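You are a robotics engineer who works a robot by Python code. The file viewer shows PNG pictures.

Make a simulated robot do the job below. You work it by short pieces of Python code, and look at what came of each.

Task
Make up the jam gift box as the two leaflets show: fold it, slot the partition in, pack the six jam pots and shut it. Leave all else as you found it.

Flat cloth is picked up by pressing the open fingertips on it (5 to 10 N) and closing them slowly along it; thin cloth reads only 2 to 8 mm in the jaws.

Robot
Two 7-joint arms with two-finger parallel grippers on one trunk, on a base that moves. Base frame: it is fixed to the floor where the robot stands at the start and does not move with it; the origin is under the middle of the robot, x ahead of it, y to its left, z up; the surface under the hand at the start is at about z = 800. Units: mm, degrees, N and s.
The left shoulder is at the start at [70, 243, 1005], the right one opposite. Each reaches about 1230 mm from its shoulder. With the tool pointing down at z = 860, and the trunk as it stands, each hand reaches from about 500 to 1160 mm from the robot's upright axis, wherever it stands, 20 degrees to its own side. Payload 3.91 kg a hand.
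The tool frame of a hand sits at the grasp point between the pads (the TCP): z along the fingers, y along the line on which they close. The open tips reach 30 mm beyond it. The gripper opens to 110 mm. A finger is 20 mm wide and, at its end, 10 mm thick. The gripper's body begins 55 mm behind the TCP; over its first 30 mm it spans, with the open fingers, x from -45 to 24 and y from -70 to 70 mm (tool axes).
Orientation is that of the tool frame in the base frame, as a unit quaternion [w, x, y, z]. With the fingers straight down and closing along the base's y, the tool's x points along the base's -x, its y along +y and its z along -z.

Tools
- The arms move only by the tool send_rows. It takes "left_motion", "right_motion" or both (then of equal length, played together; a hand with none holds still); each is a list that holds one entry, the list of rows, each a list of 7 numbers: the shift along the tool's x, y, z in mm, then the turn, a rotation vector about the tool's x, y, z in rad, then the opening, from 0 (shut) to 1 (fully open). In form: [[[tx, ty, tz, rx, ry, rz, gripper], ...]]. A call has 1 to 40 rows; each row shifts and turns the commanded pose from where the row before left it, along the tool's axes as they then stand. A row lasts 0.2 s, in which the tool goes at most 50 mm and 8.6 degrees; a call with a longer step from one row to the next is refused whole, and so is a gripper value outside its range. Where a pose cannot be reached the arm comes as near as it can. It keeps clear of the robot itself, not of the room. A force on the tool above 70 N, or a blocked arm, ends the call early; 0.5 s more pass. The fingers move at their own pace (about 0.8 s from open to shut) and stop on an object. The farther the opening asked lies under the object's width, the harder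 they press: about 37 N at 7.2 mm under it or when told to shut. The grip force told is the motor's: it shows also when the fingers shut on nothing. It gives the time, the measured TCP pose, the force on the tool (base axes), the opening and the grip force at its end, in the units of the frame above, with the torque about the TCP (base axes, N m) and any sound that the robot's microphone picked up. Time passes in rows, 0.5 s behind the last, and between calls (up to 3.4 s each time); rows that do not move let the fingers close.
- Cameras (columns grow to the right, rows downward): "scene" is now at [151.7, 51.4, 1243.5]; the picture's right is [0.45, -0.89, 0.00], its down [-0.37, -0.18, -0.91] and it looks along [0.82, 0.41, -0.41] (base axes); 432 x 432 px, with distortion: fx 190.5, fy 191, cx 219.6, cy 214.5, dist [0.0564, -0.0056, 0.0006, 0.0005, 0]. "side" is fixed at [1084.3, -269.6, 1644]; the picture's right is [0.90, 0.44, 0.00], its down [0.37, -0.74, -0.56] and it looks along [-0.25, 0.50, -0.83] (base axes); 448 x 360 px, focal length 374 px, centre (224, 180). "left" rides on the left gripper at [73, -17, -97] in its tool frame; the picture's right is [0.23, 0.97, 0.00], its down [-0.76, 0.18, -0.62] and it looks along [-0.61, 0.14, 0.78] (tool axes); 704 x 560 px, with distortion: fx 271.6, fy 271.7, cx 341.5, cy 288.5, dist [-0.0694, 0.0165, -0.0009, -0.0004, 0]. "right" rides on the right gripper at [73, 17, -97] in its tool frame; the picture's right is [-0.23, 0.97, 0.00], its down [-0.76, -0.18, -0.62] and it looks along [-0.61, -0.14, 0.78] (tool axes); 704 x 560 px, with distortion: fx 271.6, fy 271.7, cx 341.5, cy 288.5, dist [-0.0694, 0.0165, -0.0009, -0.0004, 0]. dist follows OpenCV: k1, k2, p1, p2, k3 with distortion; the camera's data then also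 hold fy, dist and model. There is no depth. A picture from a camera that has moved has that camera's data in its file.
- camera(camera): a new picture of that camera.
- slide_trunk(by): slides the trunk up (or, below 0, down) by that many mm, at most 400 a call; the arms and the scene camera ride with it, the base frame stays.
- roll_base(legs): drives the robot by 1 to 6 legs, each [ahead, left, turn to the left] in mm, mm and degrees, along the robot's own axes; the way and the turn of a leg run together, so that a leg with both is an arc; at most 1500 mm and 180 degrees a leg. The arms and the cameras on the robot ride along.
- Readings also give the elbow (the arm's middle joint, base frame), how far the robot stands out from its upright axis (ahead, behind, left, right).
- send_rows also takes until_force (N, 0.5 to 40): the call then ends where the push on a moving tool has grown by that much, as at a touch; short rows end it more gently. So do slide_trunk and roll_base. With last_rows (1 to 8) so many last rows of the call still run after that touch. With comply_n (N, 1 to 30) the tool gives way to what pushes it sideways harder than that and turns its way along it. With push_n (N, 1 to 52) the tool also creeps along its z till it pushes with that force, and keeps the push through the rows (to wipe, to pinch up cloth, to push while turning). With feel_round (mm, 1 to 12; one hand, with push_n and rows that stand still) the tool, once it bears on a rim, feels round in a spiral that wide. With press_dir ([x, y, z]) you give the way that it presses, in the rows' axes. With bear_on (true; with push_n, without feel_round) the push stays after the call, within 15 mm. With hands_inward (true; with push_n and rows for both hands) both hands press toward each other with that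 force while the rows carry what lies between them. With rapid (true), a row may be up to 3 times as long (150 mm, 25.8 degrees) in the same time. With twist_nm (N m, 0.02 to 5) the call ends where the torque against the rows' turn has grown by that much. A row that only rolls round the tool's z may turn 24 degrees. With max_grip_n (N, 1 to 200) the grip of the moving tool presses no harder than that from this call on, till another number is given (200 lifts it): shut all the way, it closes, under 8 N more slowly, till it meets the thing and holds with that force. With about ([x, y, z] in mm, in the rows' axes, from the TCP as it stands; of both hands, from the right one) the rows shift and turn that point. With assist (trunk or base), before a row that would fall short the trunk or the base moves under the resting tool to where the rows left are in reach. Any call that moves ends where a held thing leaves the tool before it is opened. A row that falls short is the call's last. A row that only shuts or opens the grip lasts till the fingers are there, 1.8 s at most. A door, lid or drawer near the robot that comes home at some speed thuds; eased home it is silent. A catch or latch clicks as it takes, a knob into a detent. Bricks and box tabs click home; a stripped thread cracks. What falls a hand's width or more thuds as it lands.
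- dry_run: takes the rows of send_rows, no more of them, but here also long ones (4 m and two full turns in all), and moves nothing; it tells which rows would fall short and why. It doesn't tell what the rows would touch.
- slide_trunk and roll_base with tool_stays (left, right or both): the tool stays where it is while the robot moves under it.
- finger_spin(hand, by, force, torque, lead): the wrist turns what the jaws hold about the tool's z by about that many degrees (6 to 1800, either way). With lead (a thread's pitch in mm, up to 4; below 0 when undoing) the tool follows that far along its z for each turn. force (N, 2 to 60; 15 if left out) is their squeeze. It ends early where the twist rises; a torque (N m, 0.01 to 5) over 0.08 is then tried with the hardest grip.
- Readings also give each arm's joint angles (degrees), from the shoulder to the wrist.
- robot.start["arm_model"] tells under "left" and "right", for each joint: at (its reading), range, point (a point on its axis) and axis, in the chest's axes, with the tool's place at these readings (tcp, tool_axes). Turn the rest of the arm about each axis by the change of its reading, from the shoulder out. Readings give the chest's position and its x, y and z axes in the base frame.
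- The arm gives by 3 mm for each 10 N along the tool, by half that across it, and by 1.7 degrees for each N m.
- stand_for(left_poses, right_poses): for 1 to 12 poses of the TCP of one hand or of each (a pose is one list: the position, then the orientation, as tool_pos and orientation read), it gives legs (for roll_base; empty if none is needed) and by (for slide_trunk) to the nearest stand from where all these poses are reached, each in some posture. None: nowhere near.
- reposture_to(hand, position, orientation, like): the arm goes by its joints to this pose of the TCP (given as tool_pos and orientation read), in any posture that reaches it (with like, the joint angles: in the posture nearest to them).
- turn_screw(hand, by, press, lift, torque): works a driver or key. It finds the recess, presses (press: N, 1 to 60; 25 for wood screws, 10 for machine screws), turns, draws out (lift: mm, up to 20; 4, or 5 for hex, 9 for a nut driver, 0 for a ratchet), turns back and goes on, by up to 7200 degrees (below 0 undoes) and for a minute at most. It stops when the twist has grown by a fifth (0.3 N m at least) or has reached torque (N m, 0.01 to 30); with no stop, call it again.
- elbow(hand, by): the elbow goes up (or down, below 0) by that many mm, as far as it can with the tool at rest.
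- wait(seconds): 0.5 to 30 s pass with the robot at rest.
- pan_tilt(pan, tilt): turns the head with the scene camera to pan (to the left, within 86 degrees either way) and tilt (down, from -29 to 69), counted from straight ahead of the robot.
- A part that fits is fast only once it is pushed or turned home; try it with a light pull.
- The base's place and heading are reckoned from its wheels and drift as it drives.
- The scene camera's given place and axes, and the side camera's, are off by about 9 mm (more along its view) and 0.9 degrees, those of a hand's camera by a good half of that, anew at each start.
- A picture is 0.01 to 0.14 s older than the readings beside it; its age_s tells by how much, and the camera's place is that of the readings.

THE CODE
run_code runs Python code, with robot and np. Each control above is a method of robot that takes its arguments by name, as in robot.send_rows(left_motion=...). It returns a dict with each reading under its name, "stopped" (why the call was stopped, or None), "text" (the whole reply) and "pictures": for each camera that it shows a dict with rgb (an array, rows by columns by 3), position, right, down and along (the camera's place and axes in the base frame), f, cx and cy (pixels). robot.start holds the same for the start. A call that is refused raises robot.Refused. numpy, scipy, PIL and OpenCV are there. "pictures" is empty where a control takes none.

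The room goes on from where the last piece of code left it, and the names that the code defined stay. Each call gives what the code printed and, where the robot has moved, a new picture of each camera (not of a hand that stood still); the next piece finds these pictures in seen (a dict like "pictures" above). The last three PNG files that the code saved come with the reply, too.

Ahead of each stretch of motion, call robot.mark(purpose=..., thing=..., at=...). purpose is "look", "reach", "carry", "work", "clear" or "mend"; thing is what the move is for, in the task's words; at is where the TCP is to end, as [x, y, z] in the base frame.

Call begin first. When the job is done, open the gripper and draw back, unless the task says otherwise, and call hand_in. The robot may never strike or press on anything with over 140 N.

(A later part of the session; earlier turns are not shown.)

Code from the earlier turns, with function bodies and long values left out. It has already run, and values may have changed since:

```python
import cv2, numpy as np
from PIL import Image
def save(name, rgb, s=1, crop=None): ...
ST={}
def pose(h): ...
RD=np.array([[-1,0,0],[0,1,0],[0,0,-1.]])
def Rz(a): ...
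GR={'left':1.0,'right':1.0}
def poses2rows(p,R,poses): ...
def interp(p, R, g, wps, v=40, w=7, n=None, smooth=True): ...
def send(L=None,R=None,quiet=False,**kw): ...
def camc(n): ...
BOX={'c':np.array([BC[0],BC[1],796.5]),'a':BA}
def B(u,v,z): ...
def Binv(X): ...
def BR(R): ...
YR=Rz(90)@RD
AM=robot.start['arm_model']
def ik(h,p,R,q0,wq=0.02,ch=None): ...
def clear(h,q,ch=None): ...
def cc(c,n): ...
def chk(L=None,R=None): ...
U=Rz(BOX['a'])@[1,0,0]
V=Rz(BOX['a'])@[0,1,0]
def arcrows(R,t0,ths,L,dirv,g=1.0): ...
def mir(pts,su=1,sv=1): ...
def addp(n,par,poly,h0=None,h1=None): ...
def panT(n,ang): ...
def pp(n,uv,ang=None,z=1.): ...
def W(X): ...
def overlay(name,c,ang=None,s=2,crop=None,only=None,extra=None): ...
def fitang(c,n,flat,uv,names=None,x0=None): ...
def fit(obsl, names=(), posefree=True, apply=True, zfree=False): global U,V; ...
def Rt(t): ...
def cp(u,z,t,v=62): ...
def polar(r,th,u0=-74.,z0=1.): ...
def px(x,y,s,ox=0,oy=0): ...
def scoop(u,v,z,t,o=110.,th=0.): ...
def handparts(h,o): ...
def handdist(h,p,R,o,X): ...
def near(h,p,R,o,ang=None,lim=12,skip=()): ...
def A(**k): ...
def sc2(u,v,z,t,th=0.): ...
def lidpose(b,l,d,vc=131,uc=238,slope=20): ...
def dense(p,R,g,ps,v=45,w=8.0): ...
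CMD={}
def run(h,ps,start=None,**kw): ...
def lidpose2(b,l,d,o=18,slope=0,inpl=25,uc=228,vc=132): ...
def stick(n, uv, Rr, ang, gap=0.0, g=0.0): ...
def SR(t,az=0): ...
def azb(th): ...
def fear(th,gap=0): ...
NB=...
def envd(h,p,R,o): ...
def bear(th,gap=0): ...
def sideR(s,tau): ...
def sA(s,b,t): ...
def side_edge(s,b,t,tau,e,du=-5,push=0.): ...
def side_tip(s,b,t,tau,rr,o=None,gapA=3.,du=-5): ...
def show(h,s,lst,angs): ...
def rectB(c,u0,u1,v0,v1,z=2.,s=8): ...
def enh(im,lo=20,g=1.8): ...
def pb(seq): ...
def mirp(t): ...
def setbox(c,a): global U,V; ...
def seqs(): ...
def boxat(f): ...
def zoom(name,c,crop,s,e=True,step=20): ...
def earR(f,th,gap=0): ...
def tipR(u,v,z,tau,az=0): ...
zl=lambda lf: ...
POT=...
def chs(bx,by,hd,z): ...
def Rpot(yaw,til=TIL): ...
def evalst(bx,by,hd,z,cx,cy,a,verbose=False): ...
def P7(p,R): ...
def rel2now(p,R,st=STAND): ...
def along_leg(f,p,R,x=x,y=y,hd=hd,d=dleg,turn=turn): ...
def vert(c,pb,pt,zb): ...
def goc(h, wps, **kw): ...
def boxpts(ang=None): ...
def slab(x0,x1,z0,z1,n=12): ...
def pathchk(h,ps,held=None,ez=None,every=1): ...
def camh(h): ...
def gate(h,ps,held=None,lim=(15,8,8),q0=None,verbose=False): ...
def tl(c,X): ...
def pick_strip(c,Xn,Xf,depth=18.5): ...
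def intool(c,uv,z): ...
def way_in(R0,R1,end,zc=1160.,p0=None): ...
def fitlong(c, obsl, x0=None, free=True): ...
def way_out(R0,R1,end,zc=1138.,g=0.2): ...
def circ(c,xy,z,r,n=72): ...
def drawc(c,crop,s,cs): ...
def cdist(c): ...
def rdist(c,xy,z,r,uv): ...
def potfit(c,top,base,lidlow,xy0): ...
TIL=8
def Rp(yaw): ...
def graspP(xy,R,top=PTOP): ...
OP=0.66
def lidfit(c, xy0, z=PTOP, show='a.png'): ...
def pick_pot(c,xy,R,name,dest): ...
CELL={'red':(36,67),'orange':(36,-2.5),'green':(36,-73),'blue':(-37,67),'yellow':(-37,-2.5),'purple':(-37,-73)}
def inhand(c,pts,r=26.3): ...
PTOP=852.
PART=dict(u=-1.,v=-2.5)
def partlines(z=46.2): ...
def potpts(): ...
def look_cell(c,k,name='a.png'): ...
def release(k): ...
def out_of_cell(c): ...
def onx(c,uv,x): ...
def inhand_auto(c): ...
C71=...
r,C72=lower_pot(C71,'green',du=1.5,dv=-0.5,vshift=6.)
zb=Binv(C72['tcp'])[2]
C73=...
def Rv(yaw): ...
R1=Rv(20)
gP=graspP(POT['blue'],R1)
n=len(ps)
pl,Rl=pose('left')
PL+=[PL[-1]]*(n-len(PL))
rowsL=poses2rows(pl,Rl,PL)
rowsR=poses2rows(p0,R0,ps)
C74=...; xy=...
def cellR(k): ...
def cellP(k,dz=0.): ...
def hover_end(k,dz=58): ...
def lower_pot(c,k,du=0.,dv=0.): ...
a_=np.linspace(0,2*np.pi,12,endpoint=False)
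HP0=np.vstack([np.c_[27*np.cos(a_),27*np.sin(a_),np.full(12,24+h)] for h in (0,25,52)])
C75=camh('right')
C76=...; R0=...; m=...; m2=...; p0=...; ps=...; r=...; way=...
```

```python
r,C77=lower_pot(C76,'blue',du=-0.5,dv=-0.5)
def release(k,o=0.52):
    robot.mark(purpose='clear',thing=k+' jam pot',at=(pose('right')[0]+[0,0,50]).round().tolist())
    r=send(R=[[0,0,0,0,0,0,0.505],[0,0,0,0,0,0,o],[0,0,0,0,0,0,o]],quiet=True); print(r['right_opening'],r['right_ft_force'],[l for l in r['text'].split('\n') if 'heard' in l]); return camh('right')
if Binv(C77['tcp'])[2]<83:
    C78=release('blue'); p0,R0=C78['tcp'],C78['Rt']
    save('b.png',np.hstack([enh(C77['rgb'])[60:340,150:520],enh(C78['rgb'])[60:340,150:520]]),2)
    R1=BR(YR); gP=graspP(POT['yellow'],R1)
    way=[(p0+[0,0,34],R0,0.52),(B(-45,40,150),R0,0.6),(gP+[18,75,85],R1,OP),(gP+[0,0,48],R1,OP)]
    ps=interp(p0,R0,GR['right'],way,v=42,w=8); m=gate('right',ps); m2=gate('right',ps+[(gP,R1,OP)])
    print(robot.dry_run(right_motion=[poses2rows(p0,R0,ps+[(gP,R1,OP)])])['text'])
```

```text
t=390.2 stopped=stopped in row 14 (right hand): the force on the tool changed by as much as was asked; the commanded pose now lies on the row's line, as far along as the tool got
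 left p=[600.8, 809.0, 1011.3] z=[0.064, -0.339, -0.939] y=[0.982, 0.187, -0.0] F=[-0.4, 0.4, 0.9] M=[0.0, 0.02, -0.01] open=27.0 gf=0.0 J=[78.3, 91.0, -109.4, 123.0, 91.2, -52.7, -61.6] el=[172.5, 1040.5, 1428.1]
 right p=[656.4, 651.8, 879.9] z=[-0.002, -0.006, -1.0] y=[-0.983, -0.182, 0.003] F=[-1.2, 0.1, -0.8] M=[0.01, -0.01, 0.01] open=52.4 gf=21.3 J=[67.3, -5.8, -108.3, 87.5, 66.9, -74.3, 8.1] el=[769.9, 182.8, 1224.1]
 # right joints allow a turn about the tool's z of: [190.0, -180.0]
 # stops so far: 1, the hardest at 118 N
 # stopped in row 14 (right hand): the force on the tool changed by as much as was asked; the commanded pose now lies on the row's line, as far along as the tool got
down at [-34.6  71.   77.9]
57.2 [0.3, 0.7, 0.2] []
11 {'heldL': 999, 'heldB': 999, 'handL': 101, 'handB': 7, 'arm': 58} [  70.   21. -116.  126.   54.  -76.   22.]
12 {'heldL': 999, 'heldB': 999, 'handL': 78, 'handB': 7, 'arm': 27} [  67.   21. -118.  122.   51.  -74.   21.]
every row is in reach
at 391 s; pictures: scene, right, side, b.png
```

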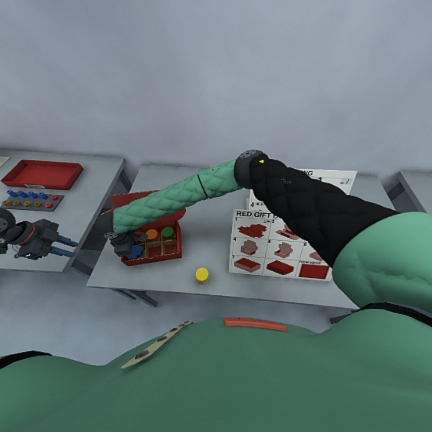

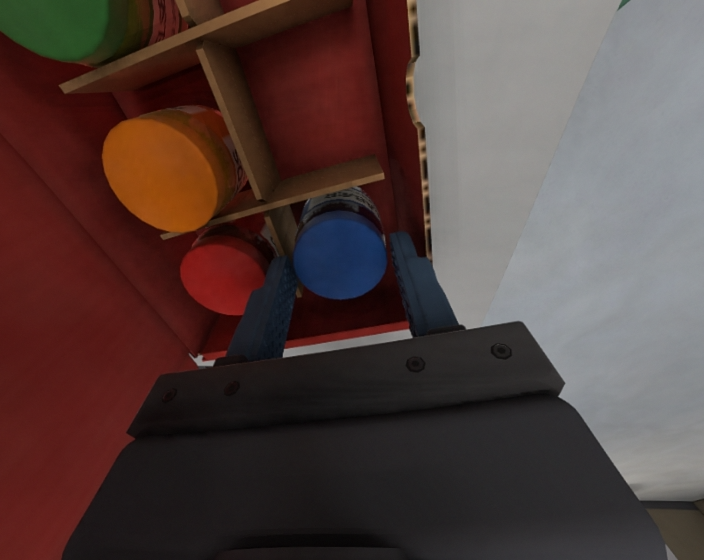

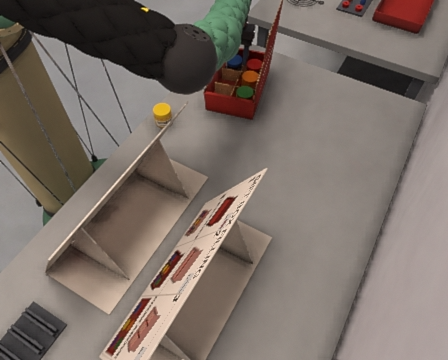

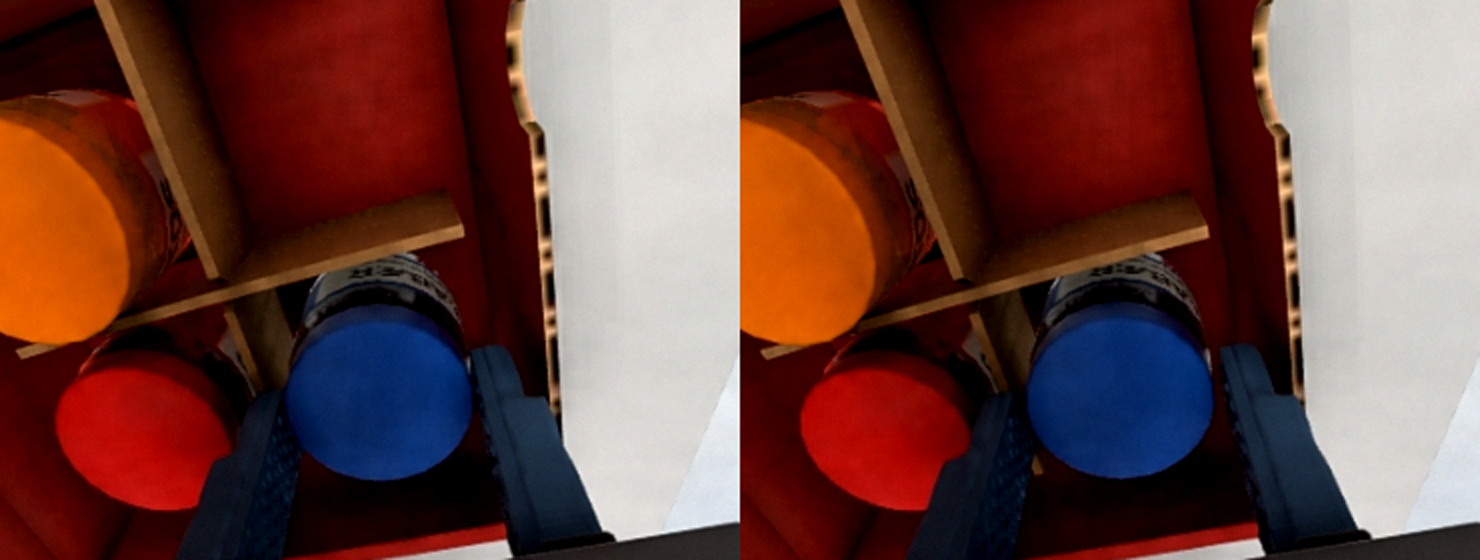

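```python
robot.mark(purpose='reach',thing='yellow jam pot',at=gP.round().tolist())
r=goc('right',way,v=42,start=(p0,R0))
C79=camh('right'); q,e=ik('right',gP,R1,ST['right_joint angles']); cq=clear('right',q); print(cq)
xy=lidfit(C79,POT['yellow'],show='c.png')
if cq['fore']>15 and np.linalg.norm(xy-POT['yellow'])<10:
    r=pick_pot(C79,xy,R1,'yellow',cellP('yellow'))
    C80=camh('right'); zoom('b.png',C80,(230,130,450,350),3)
    if 46<r['right_opening']<55 and r['right_gripper_force']>15:
        p0,R0=C80['tcp'],C80['Rt']; R2=cellR('yellow'); h=cellP('yellow',58)
        way=[(p0+[12,35,62],R0,0),(B(-70,-90,182),R2,0),(B(-38,-15,165),R2,0),(h,R2,0)]
        ps=interp(p0,R0,0,way,v=40,w=8); m=gate('right',ps,HP0); m2=gate('right',ps+[(cellP('yellow'),R2,0.5)])
        if m['heldL']>15 and m2['arm']>20 and m['heldB']>8 and m['handB']>5:
            r=goc('right',way,v=40,start=(p0,R0))
            C81=camh('right'); look_cell(C81,'yellow')
```

```text
t=393.6 stopped=None
 left p=[600.3, 808.7, 1011.7] z=[0.064, -0.339, -0.939] y=[0.982, 0.187, -0.0] F=[0.3, -0.7, -0.4] M=[-0.03, 0.03, -0.02] open=27.0 gf=0.1 J=[78.3, 91.1, -109.4, 122.8, 91.7, -52.7, -62.2] el=[169.1, 1042.3, 1425.3]
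 right p=[567.5, 356.9, 926.3] z=[-0.0, 0.003, -1.0] y=[-0.983, -0.183, -0.0] F=[-0.7, -0.3, -1.0] M=[0.01, 0.03, -0.02] open=72.6 gf=0.1 J=[70.3, 21.2, -115.8, 127.4, 54.0, -77.0, 22.6] el=[794.5, -70.0, 1252.1]
 # right joints allow a turn about the tool's z of: [190.0, -220.0]
 # stops so far: 1, the hardest at 118 N
{'upper': 101, 'fore': 25, 'hand': 67}
lid [564.3 357.9  26.1] 25 rms 0.08
t=395.7 stopped=None
 left p=[600.5, 808.6, 1011.6] z=[0.064, -0.339, -0.939] y=[0.982, 0.187, -0.0] F=[-0.3, 0.2, 0.0] M=[-0.01, 0.02, -0.01] open=27.0 gf=0.1 J=[78.3, 91.1, -109.4, 122.8, 91.6, -52.7, -62.1] el=[169.8, 1041.5, 1425.2]
 right p=[564.1, 357.5, 879.6] z=[0.002, -0.001, -1.0] y=[-0.983, -0.183, -0.001] F=[-0.7, 0.0, 0.6] M=[0.01, -0.01, -0.03] open=51.9 gf=22.0 J=[67.4, 20.4, -118.3, 123.4, 50.4, -74.6, 22.0] el=[788.8, -67.2, 1225.9]
 # left_mean force: [0.39, 0.37, -0.08]
 # right_mean force: [0.36, 0.37, 0.15]
 # right joints allow a turn about the tool's z of: [230.0, -220.0]
 # stops so far: 1, the hardest at 118 N
t=396.9 stopped=None
 left p=[600.4, 808.6, 1011.7] z=[0.064, -0.339, -0.939] y=[0.982, 0.187, -0.0] F=[0.2, 0.1, -0.7] M=[-0.03, 0.0, -0.03] open=27.0 gf=0.0 J=[78.3, 91.1, -109.4, 122.8, 91.6, -52.7, -62.1] el=[169.8, 1041.5, 1425.2]
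 right p=[564.0, 356.3, 915.7] z=[0.003, 0.003, -1.0] y=[-0.983, -0.183, -0.003] F=[-0.2, 0.7, -2.0] M=[-0.01, -0.01, 0.0] open=52.0 gf=21.4 J=[69.3, 21.0, -116.4, 126.7, 52.8, -76.7, 22.7] el=[793.9, -71.0, 1244.0]
 # right joints allow a turn about the tool's z of: [200.0, -220.0]
 # stops so far: 1, the hardest at 118 N
10 {'heldL': 101, 'heldB': 17, 'handL': 103, 'handB': 42, 'arm': 56} [  71.    2. -107.   98.   68.  -76.    9.]
11 {'heldL': 999, 'heldB': 999, 'handL': 103, 'handB': 6, 'arm': 52} [  68.    1. -109.   94.   65.  -73.    8.]
t=399.4 stopped=None
 left p=[600.4, 808.5, 1012.4] z=[0.064, -0.339, -0.939] y=[0.982, 0.187, -0.0] F=[-0.4, 0.7, 1.2] M=[0.01, 0.01, 0.01] open=27.0 gf=0.0 J=[78.3, 91.1, -109.4, 123.1, 91.2, -52.7, -61.7] el=[169.8, 1041.5, 1425.2]
 right p=[669.4, 581.3, 933.8] z=[0.005, -0.004, -1.0] y=[-0.982, -0.19, -0.004] F=[0.3, 0.7, -1.4] M=[-0.02, -0.01, -0.01] open=52.0 gf=21.6 J=[71.7, 2.3, -107.2, 99.4, 67.7, -76.4, 10.3] el=[802.4, 112.6, 1263.1]
 # right joints allow a turn about the tool's z of: [200.0, -180.0]
 # stops so far: 1, the hardest at 118 N
tcp [-35.2  -2.2 133.7] target [-34.   -3.   75.7] {'upper': 138, 'fore': 94, 'hand': 262}
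at 399 s; pictures: scene, right, side, c.png, b.png, a.png
```

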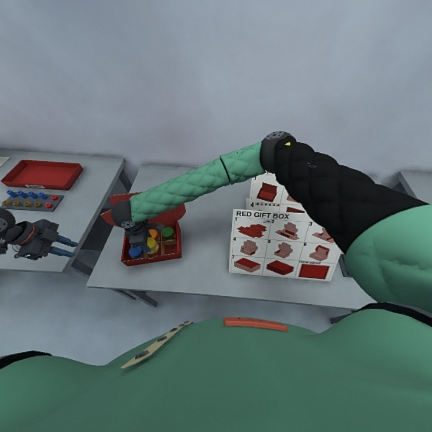

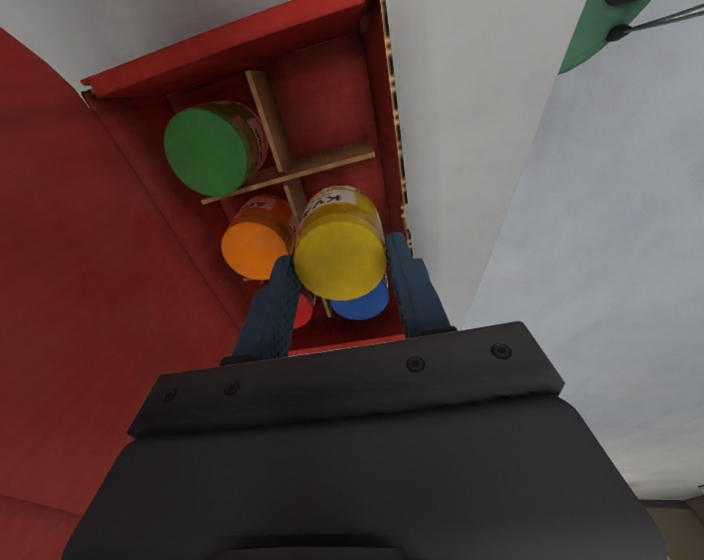

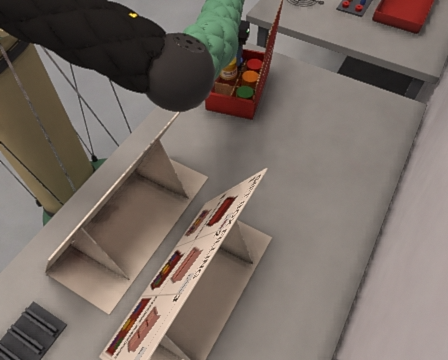

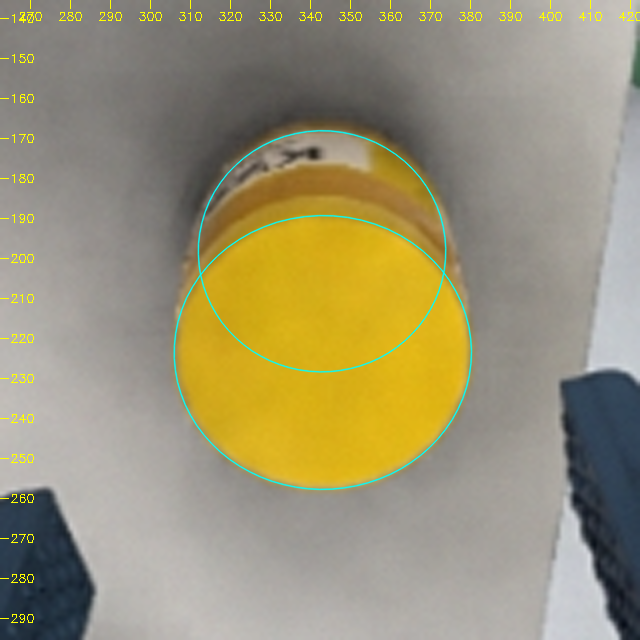

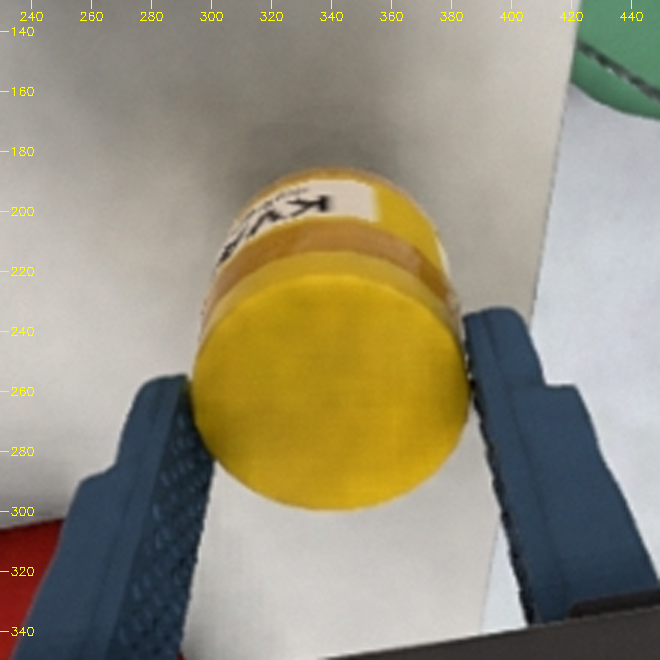

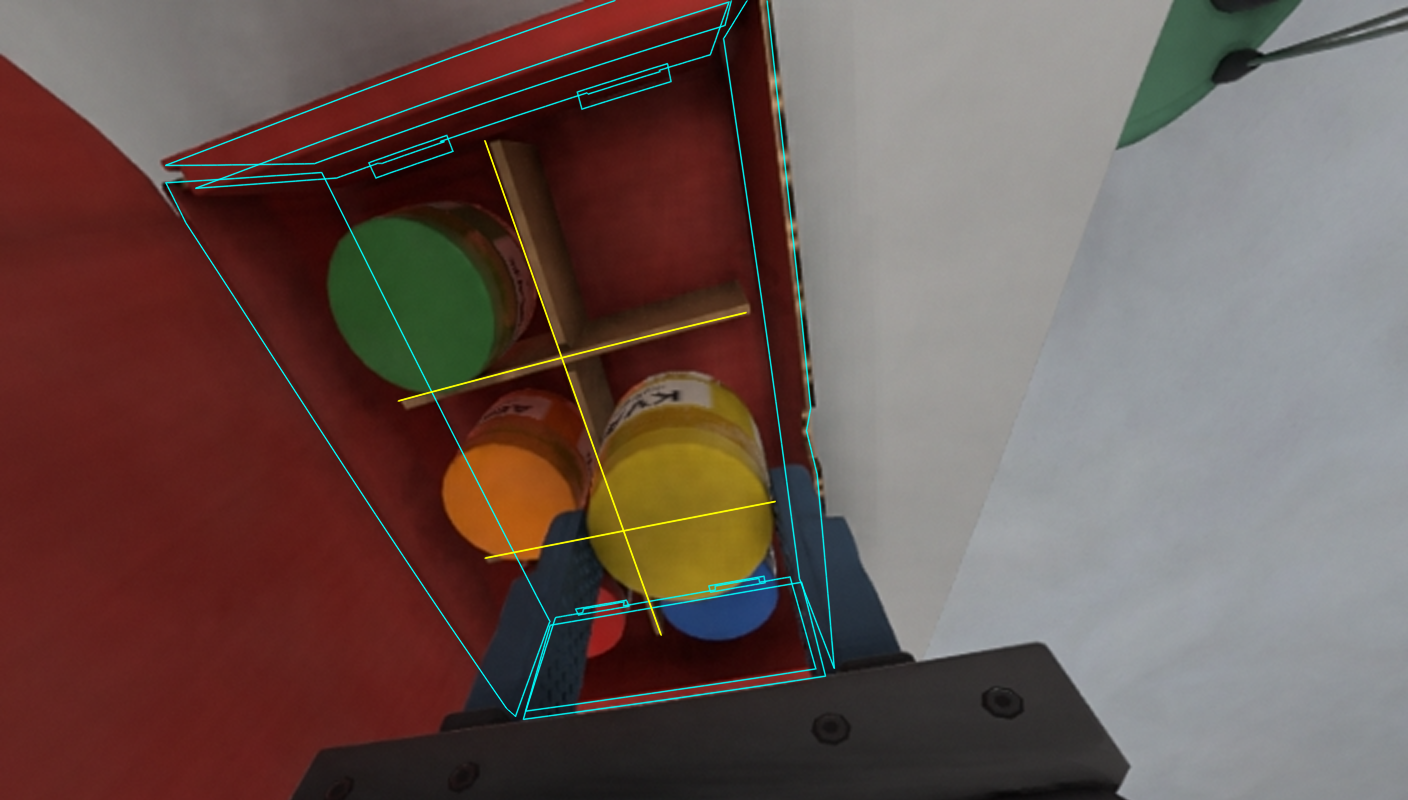

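```python
r,C82=lower_pot(C81,'yellow',du=-1,dv=-1)
if Binv(C82['tcp'])[2]<85:
    C83=release('yellow'); p0,R0=C83['tcp'],C83['Rt']
    save('b.png',np.hstack([enh(C82['rgb'])[60:340,150:520],enh(C83['rgb'])[60:340,150:520]]),2)
    POT['purple']=(871,-491); R1=Rv(30); gP=graspP(POT['purple'],R1)
    way=[(p0+[0,0,34],R0,0.52),(B(-38,-30,175),R0,0.6),(B(-40,-150,272),R0,OP),(np.array([740,275,1135.]),Rv(92),OP),(np.array([810,-20,1140.]),Rv(68),OP),(np.array([850,-320,1125.]),Rv(42),OP),(gP+[-4,25,150],R1,OP),(gP+[0,0,48],R1,OP)]
    ps=interp(p0,R0,GR['right'],way,v=48,w=8); m=gate('right',ps); m2=gate('right',ps+[(gP,R1,OP)])
    if m['handL']>15 and m2['arm']>18:
        robot.mark(purpose='reach',thing='purple jam pot',at=gP.round().tolist())
        r=goc('right',way,v=48,start=(p0,R0))
        C84=camh('right'); xy=lidfit(C84,POT['purple'])
```

```text
t=402.4 stopped=stopped in row 13 (right hand): the force on the tool changed by as much as was asked; the commanded pose now lies on the row's line, as far along as the tool got
 left p=[600.0, 809.6, 1011.6] z=[0.064, -0.339, -0.939] y=[0.982, 0.187, -0.0] F=[0.0, -0.3, 0.4] M=[-0.02, 0.0, 0.01] open=27.0 gf=0.0 J=[78.2, 91.0, -109.5, 122.9, 91.3, -52.6, -61.8] el=[172.4, 1043.3, 1425.2]
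 right p=[670.9, 579.1, 880.7] z=[-0.005, -0.006, -1.0] y=[-0.982, -0.189, 0.006] F=[-0.3, -0.5, 0.0] M=[0.0, 0.01, 0.01] open=52.0 gf=21.1 J=[68.5, 1.7, -109.3, 95.3, 65.6, -73.5, 8.4] el=[792.5, 113.5, 1232.1]
 # right joints allow a turn about the tool's z of: [200.0, -180.0]
 # stops so far: 1, the hardest at 118 N
 # stopped in row 13 (right hand): the force on the tool changed by as much as was asked; the commanded pose now lies on the row's line, as far along as the tool got
down at [-34.4  -4.2  78.9]
56.9 [-0.2, 0.2, -1.0] []
30 {'heldL': 999, 'heldB': 999, 'handL': 36, 'handB': 6, 'arm': 65} [  75.   84. -112.   81.   94.  -54.  -25.]
31 {'heldL': 999, 'heldB': 999, 'handL': 36, 'handB': 6, 'arm': 65} [  72.   80. -113.   78.   97.  -49.  -26.]
t=410.7 stopped=None
 left p=[601.1, 807.3, 1013.4] z=[0.066, -0.338, -0.939] y=[0.982, 0.189, 0.001] F=[-0.8, 0.7, 0.1] M=[-0.01, -0.01, -0.03] open=27.0 gf=0.1 J=[75.4, 90.8, -107.0, 122.1, 92.0, -52.2, -62.8] el=[171.6, 1042.2, 1427.0]
 right p=[867.0, -489.5, 928.9] z=[0.001, -0.002, -1.0] y=[-0.497, 0.868, -0.002] F=[-0.3, 0.2, 0.6] M=[-0.04, -0.01, -0.01] open=72.5 gf=0.0 J=[75.5, 85.1, -111.1, 83.6, 92.8, -54.2, -23.5] el=[450.4, -494.8, 1410.7]
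 # right joints allow a turn about the tool's z of: [190.0, -140.0]
 # stops so far: 1, the hardest at 118 N
lid [ 868.9 -493.6   26. ] 25 rms 0.11
at 411 s; pictures: scene, right, side, b.png, a.png
```

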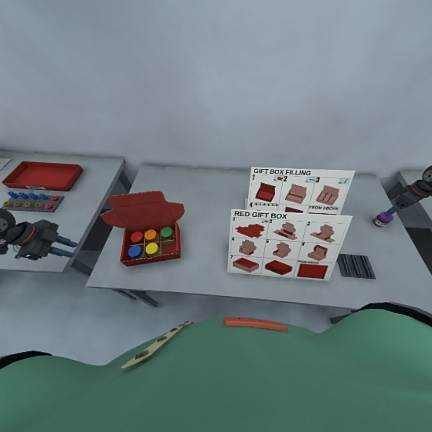

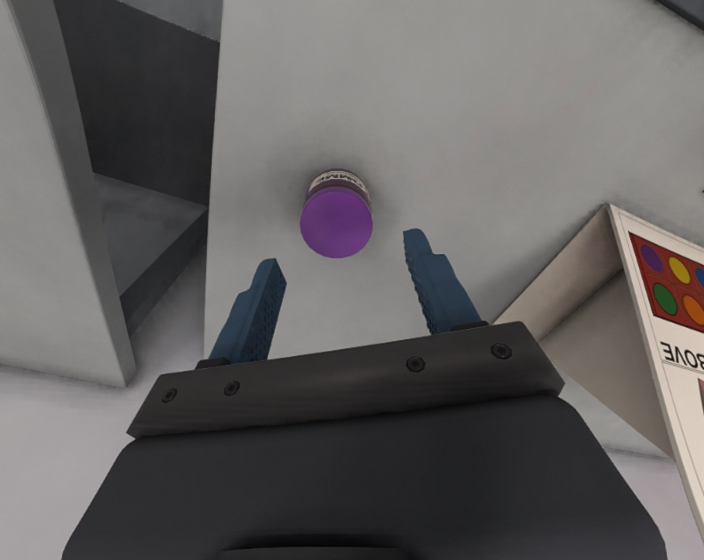

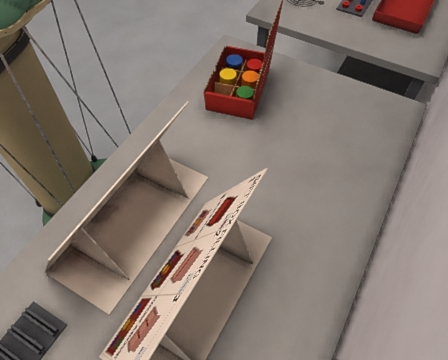

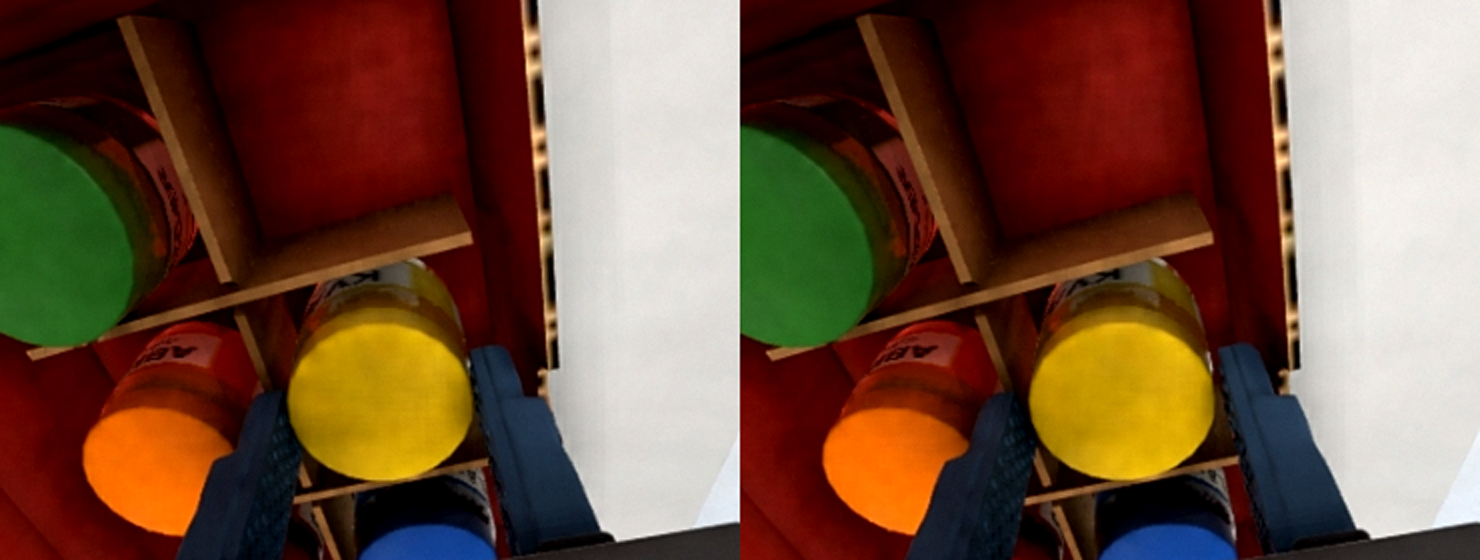

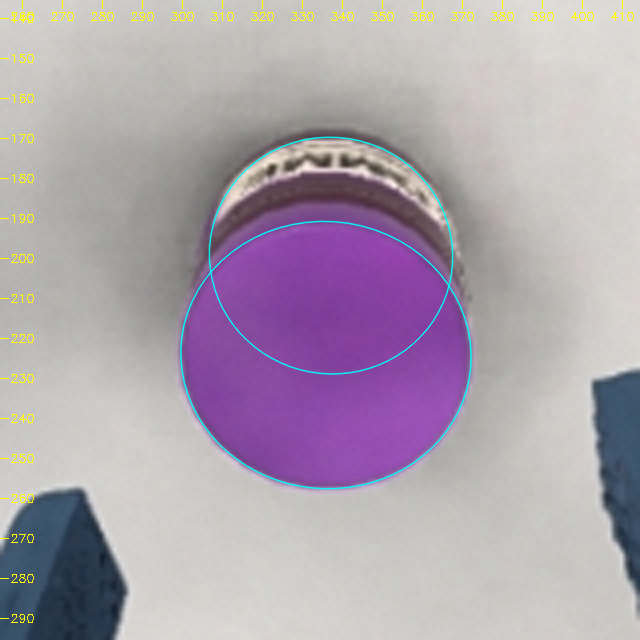

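```python
import inspect
robot.mark(purpose='reach',thing='purple jam pot',at=np.round(graspP(xy,R1)).tolist())
r=pick_pot(C84,xy,R1,'purple',cellP('purple'))
c=camh('right'); save('a.png',c) if False else None
print(c['tcp'])
```

```text
t=412.8 stopped=None
 left p=[601.1, 807.4, 1013.4] z=[0.066, -0.338, -0.939] y=[0.982, 0.189, 0.001] F=[0.4, -1.0, -0.7] M=[0.03, 0.0, 0.0] open=27.0 gf=0.1 J=[75.4, 90.8, -107.0, 122.1, 92.0, -52.2, -62.8] el=[172.8, 1044.7, 1426.5]
 right p=[870.7, -492.4, 881.1] z=[-0.001, 0.002, -1.0] y=[-0.497, 0.868, 0.002] F=[-0.8, 0.1, 3.6] M=[-0.03, 0.03, 0.0] open=51.4 gf=21.6 J=[70.9, 81.3, -111.6, 78.8, 95.9, -49.6, -25.6] el=[479.9, -483.5, 1393.0]
 # left_mean force: [0.04, -0.21, -0.04]
 # right_mean force: [0.12, -0.62, 0.87]
 # right joints allow a turn about the tool's z of: [190.0, -140.0]
 # stops so far: 1, the hardest at 118 N
t=413.9 stopped=None
 left p=[600.7, 807.6, 1013.4] z=[0.066, -0.338, -0.939] y=[0.982, 0.189, 0.001] F=[0.6, -0.5, 0.3] M=[0.01, -0.03, 0.01] open=27.0 gf=0.1 J=[75.4, 90.8, -107.0, 122.1, 92.0, -52.2, -62.8] el=[173.0, 1042.9, 1427.9]
 right p=[870.2, -491.5, 914.8] z=[-0.001, 0.002, -1.0] y=[-0.497, 0.868, 0.002] F=[-0.2, -0.5, -2.4] M=[0.02, 0.01, 0.02] open=51.4 gf=22.0 J=[72.7, 83.8, -109.4, 81.5, 94.1, -53.3, -24.8] el=[459.2, -492.6, 1405.3]
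 # right joints allow a turn about the tool's z of: [190.0, -140.0]
 # stops so far: 1, the hardest at 118 N
[ 869.44 -492.84  915.76]
at 414 s; pictures: scene, right, side
```

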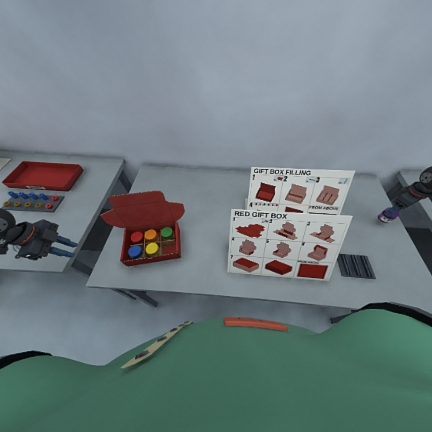

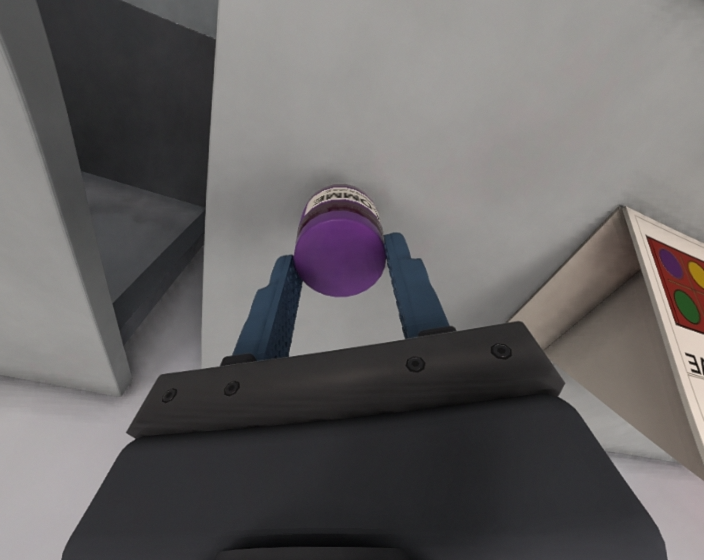

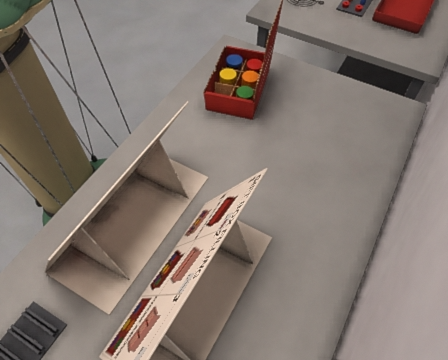

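```python
p0,R0=c['tcp'],c['Rt']
way=[(p0+[-8,25,130],R0,0),((850,-320,1175),Rv(42)),((810,-20,1182),Rv(68)),((740,290,1178),Rv(92))]+hover_end('purple')
ps=interp(p0,R0,0,way,v=46,w=8); m=gate('right',ps,HP0)
if m['heldL']>15 and m['arm']>20 and len(ps)<=40:
    robot.mark(purpose='carry',thing='purple jam pot into its cell',at=np.round(cellP('purple')).tolist())
    r=goc('right',way,v=46,start=(p0,R0)); c=camh('right'); look_cell(c,'purple')
```

```text
31 {'heldL': 32, 'heldB': 8, 'handL': 78, 'handB': 42, 'arm': 64} [  70.    9. -106.  104.   66.  -77.    8.]
t=421.0 stopped=None
 left p=[601.6, 810.0, 1011.2] z=[0.066, -0.34, -0.938] y=[0.982, 0.189, 0.001] F=[0.5, -0.2, -0.9] M=[-0.03, 0.01, 0.0] open=27.0 gf=0.0 J=[76.7, 91.2, -107.8, 123.0, 91.4, -52.7, -61.9] el=[171.2, 1039.3, 1424.7]
 right p=[685.7, 510.1, 935.4] z=[-0.004, -0.005, -1.0] y=[-0.983, -0.182, 0.005] F=[0.3, 0.9, -1.5] M=[0.02, 0.0, 0.01] open=51.4 gf=22.0 J=[72.3, 9.8, -107.7, 105.9, 66.5, -75.8, 9.7] el=[811.1, 42.4, 1268.8]
 # right joints allow a turn about the tool's z of: [200.0, -190.0]
 # stops so far: 1, the hardest at 118 N
tcp [-33.  -75.1 133.8] target [-34.  -74.5  75.7] {'upper': 147, 'fore': 77, 'hand': 190}
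at 421 s; pictures: scene, right, side, a.png
```

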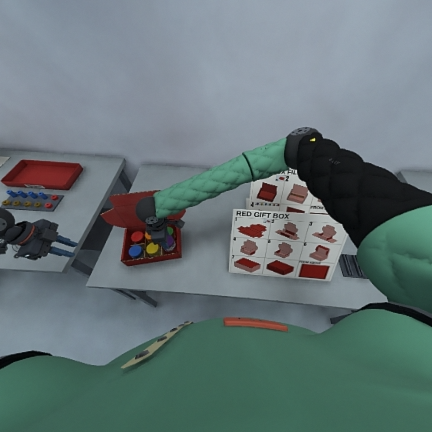

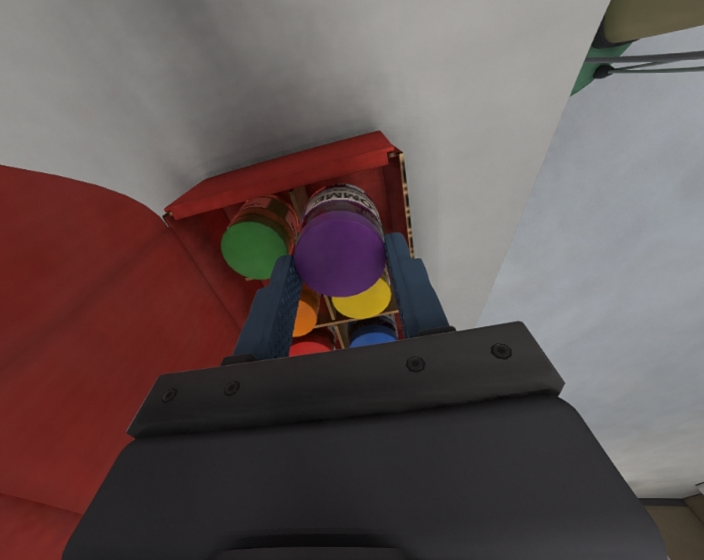

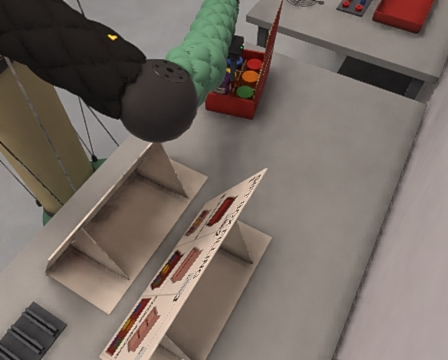

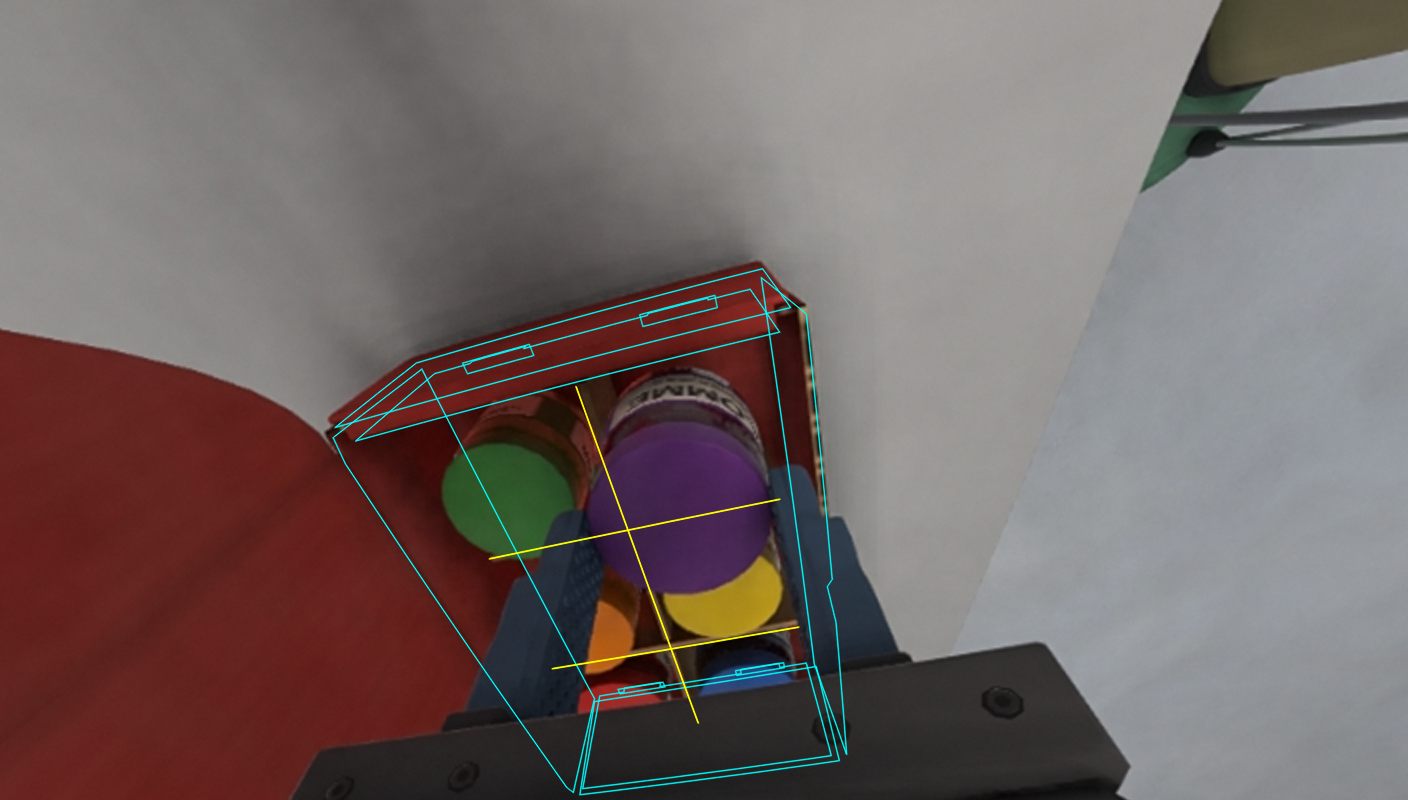

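```python
r,c2=lower_pot(c,'purple',du=-1,dv=-1.5)
```

```text
t=423.9 stopped=stopped in row 12 (right hand): the force on the tool changed by as much as was asked; the commanded pose now lies on the row's line, as far along as the tool got
 left p=[601.8, 810.1, 1011.1] z=[0.066, -0.34, -0.938] y=[0.982, 0.189, 0.001] F=[0.2, 0.6, 0.3] M=[0.02, 0.01, -0.01] open=27.0 gf=0.1 J=[76.6, 91.1, -107.9, 122.9, 91.4, -52.6, -61.9] el=[171.6, 1042.4, 1423.5]
 right p=[682.9, 508.0, 883.3] z=[-0.004, -0.005, -1.0] y=[-0.983, -0.182, 0.005] F=[-0.1, -0.1, -2.1] M=[0.01, -0.02, 0.01] open=51.4 gf=21.5 J=[69.2, 9.1, -110.0, 102.2, 63.6, -73.1, 8.7] el=[799.3, 44.5, 1236.7]
 # right joints allow a turn about the tool's z of: [210.0, -190.0]
 # stops so far: 1, the hardest at 118 N
 # stopped in row 12 (right hand): the force on the tool changed by as much as was asked; the commanded pose now lies on the row's line, as far along as the tool got
down at [-35.9 -75.9  82.1]
at 424 s; pictures: scene, right, side
```

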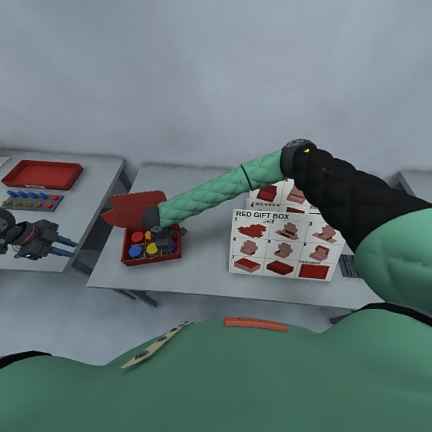

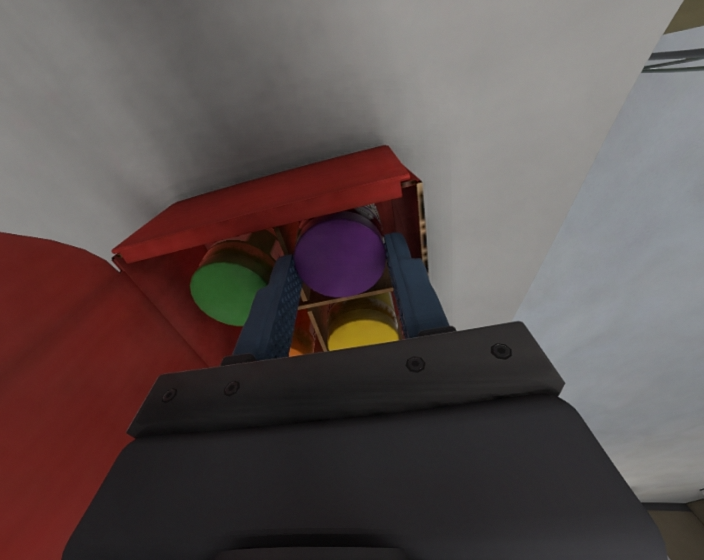

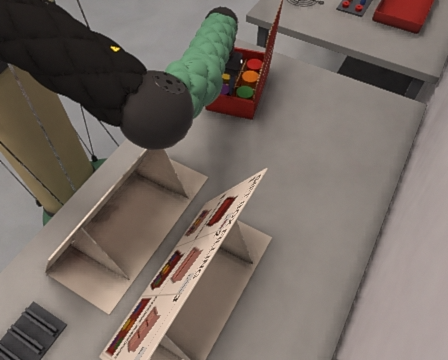

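```python
r=send(R=[[0,0,1.0,0,0,0,0]]*4,until_force=4); c2=camh('right'); print(np.round(Binv(c2['tcp']),1))
```

```text
t=425.1 stopped=stopped in row 3 (right hand): the force on the tool changed by as much as was asked; the commanded pose now lies on the row's line, as far along as the tool got
 left p=[601.7, 810.0, 1011.1] z=[0.066, -0.34, -0.938] y=[0.982, 0.189, 0.001] F=[0.1, 0.9, -1.2] M=[0.0, 0.0, 0.02] open=27.0 gf=0.0 J=[76.6, 91.1, -107.9, 122.9, 91.4, -52.6, -61.9] el=[171.6, 1042.4, 1423.5]
 right p=[682.6, 508.0, 883.3] z=[-0.004, -0.005, -1.0] y=[-0.983, -0.182, 0.005] F=[-0.5, 0.2, -1.3] M=[-0.03, -0.01, 0.01] open=51.4 gf=21.4 J=[69.2, 9.1, -110.0, 102.2, 63.5, -73.1, 8.7] el=[799.3, 44.5, 1236.7]
 # right joints allow a turn about the tool's z of: [210.0, -190.0]
 # stops so far: 1, the hardest at 118 N
 # stopped in row 3 (right hand): the force on the tool changed by as much as was asked; the commanded pose now lies on the row's line, as far along as the tool got
[-36.1 -75.9  82.1]
at 425 s; pictures: scene, side
```

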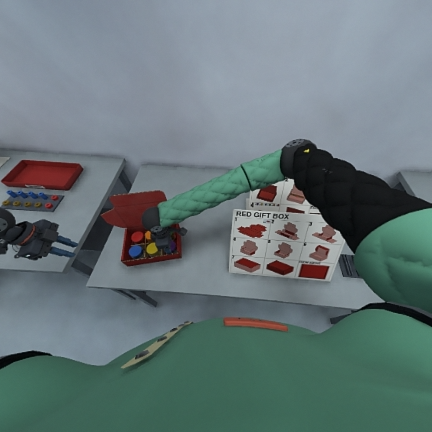

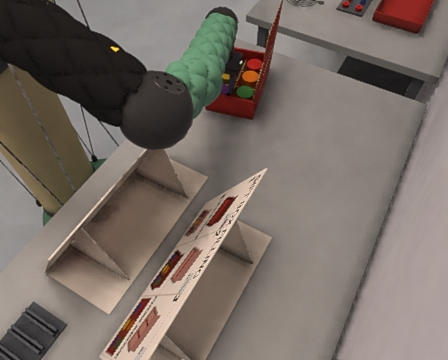

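```python
c3=release('purple')
p0,R0=c3['tcp'],c3['Rt']
r=run('right',[(p0+[0,0,z],R0,0.52) for z in (5,18,34,50)],start=(p0,R0)); c=camh('right'); C85=c
zoom('a.png',c,(100,100,500,400),3)
```

```text
57.8 [0.1, -0.3, 0.2] []
t=427.4 stopped=None
 left p=[601.6, 810.0, 1011.2] z=[0.066, -0.34, -0.938] y=[0.982, 0.189, 0.001] F=[-0.3, -0.6, 0.9] M=[-0.02, -0.01, -0.03] open=27.0 gf=0.2 J=[76.6, 91.1, -107.9, 122.9, 91.4, -52.5, -61.9] el=[171.6, 1042.4, 1423.5]
 right p=[684.7, 508.6, 932.6] z=[0.003, -0.005, -1.0] y=[-0.982, -0.191, -0.002] F=[-0.4, 0.2, -0.3] M=[-0.02, 0.04, -0.02] open=57.8 gf=0.1 J=[71.8, 9.8, -107.7, 105.8, 65.7, -76.2, 9.4] el=[808.2, 40.4, 1265.2]
 # right joints allow a turn about the tool's z of: [200.0, -190.0]
 # stops so far: 1, the hardest at 118 N
at 427 s; pictures: scene, right, side, a.png
```

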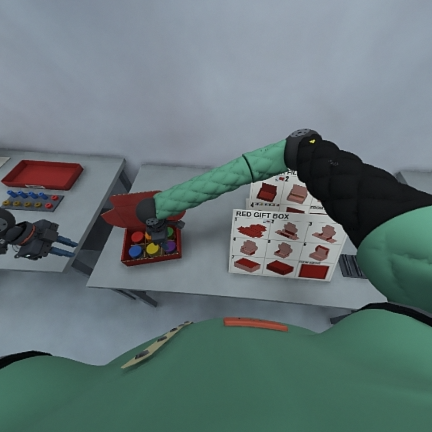

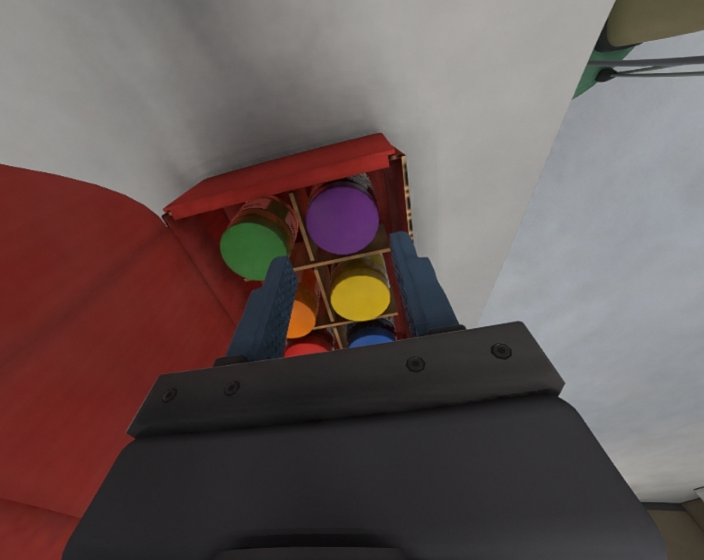

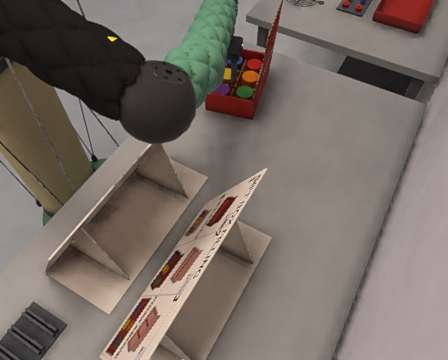

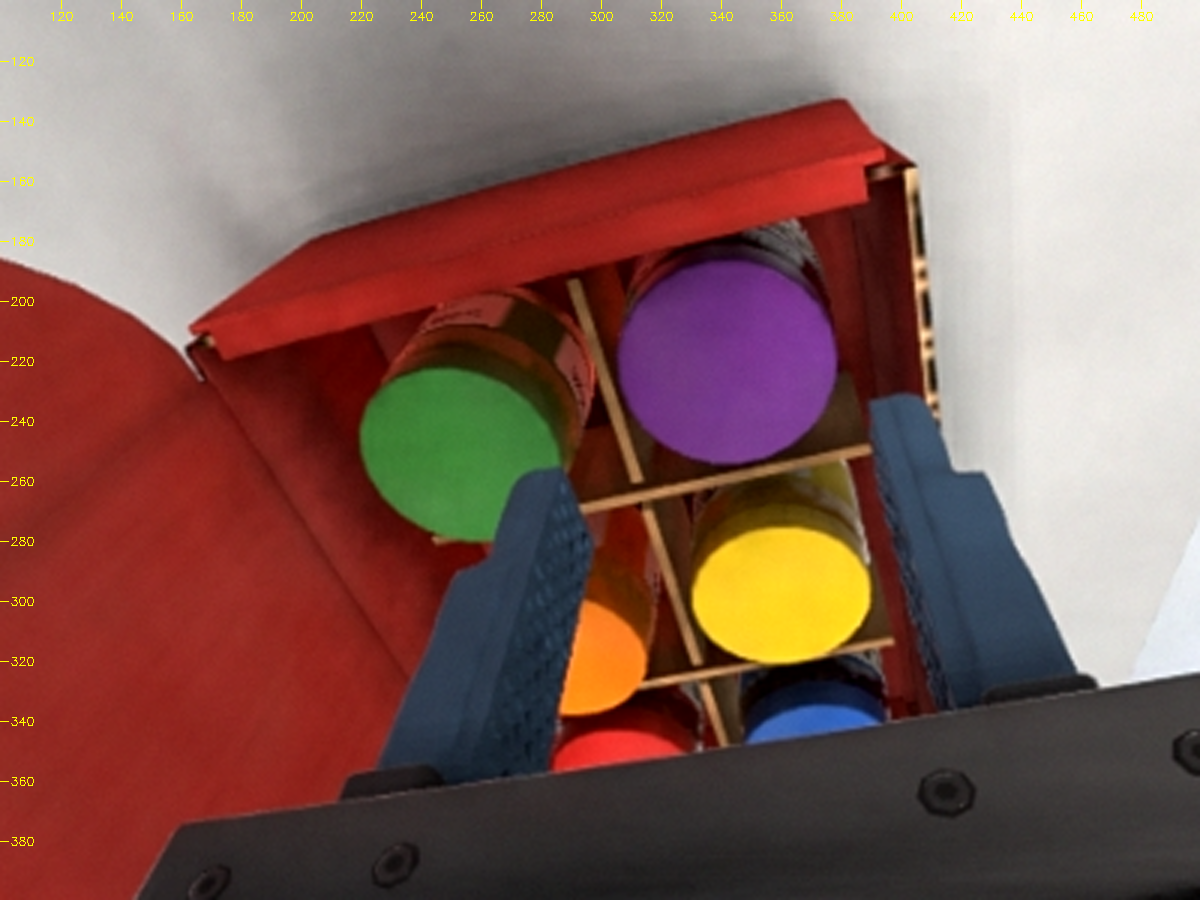

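```python
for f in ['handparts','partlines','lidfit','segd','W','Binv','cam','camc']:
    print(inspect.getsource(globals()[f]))
print(AM['left']['range'],AM['right']['range'])
print({k:v for k,v in ST.items() if not k.startswith(('left_','right_'))})
print(CELL,PTOP,PART,NB.min(0),NB.max(0))
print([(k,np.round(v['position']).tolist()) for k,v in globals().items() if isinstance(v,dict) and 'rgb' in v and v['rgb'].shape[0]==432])
```

```text
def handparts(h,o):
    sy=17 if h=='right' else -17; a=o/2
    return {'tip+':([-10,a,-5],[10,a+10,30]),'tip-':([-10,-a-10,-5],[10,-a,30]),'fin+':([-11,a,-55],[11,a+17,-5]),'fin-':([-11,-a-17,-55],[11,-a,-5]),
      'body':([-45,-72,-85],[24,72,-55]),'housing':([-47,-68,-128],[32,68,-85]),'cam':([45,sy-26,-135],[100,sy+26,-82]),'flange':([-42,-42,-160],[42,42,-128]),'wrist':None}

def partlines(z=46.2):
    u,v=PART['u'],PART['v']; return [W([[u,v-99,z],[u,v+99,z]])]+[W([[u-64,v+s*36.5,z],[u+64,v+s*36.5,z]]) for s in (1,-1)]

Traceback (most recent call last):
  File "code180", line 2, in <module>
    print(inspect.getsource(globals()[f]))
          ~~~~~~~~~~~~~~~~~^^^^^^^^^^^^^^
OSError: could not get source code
at 427 s; pictures: none, as the robot has not moved
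```

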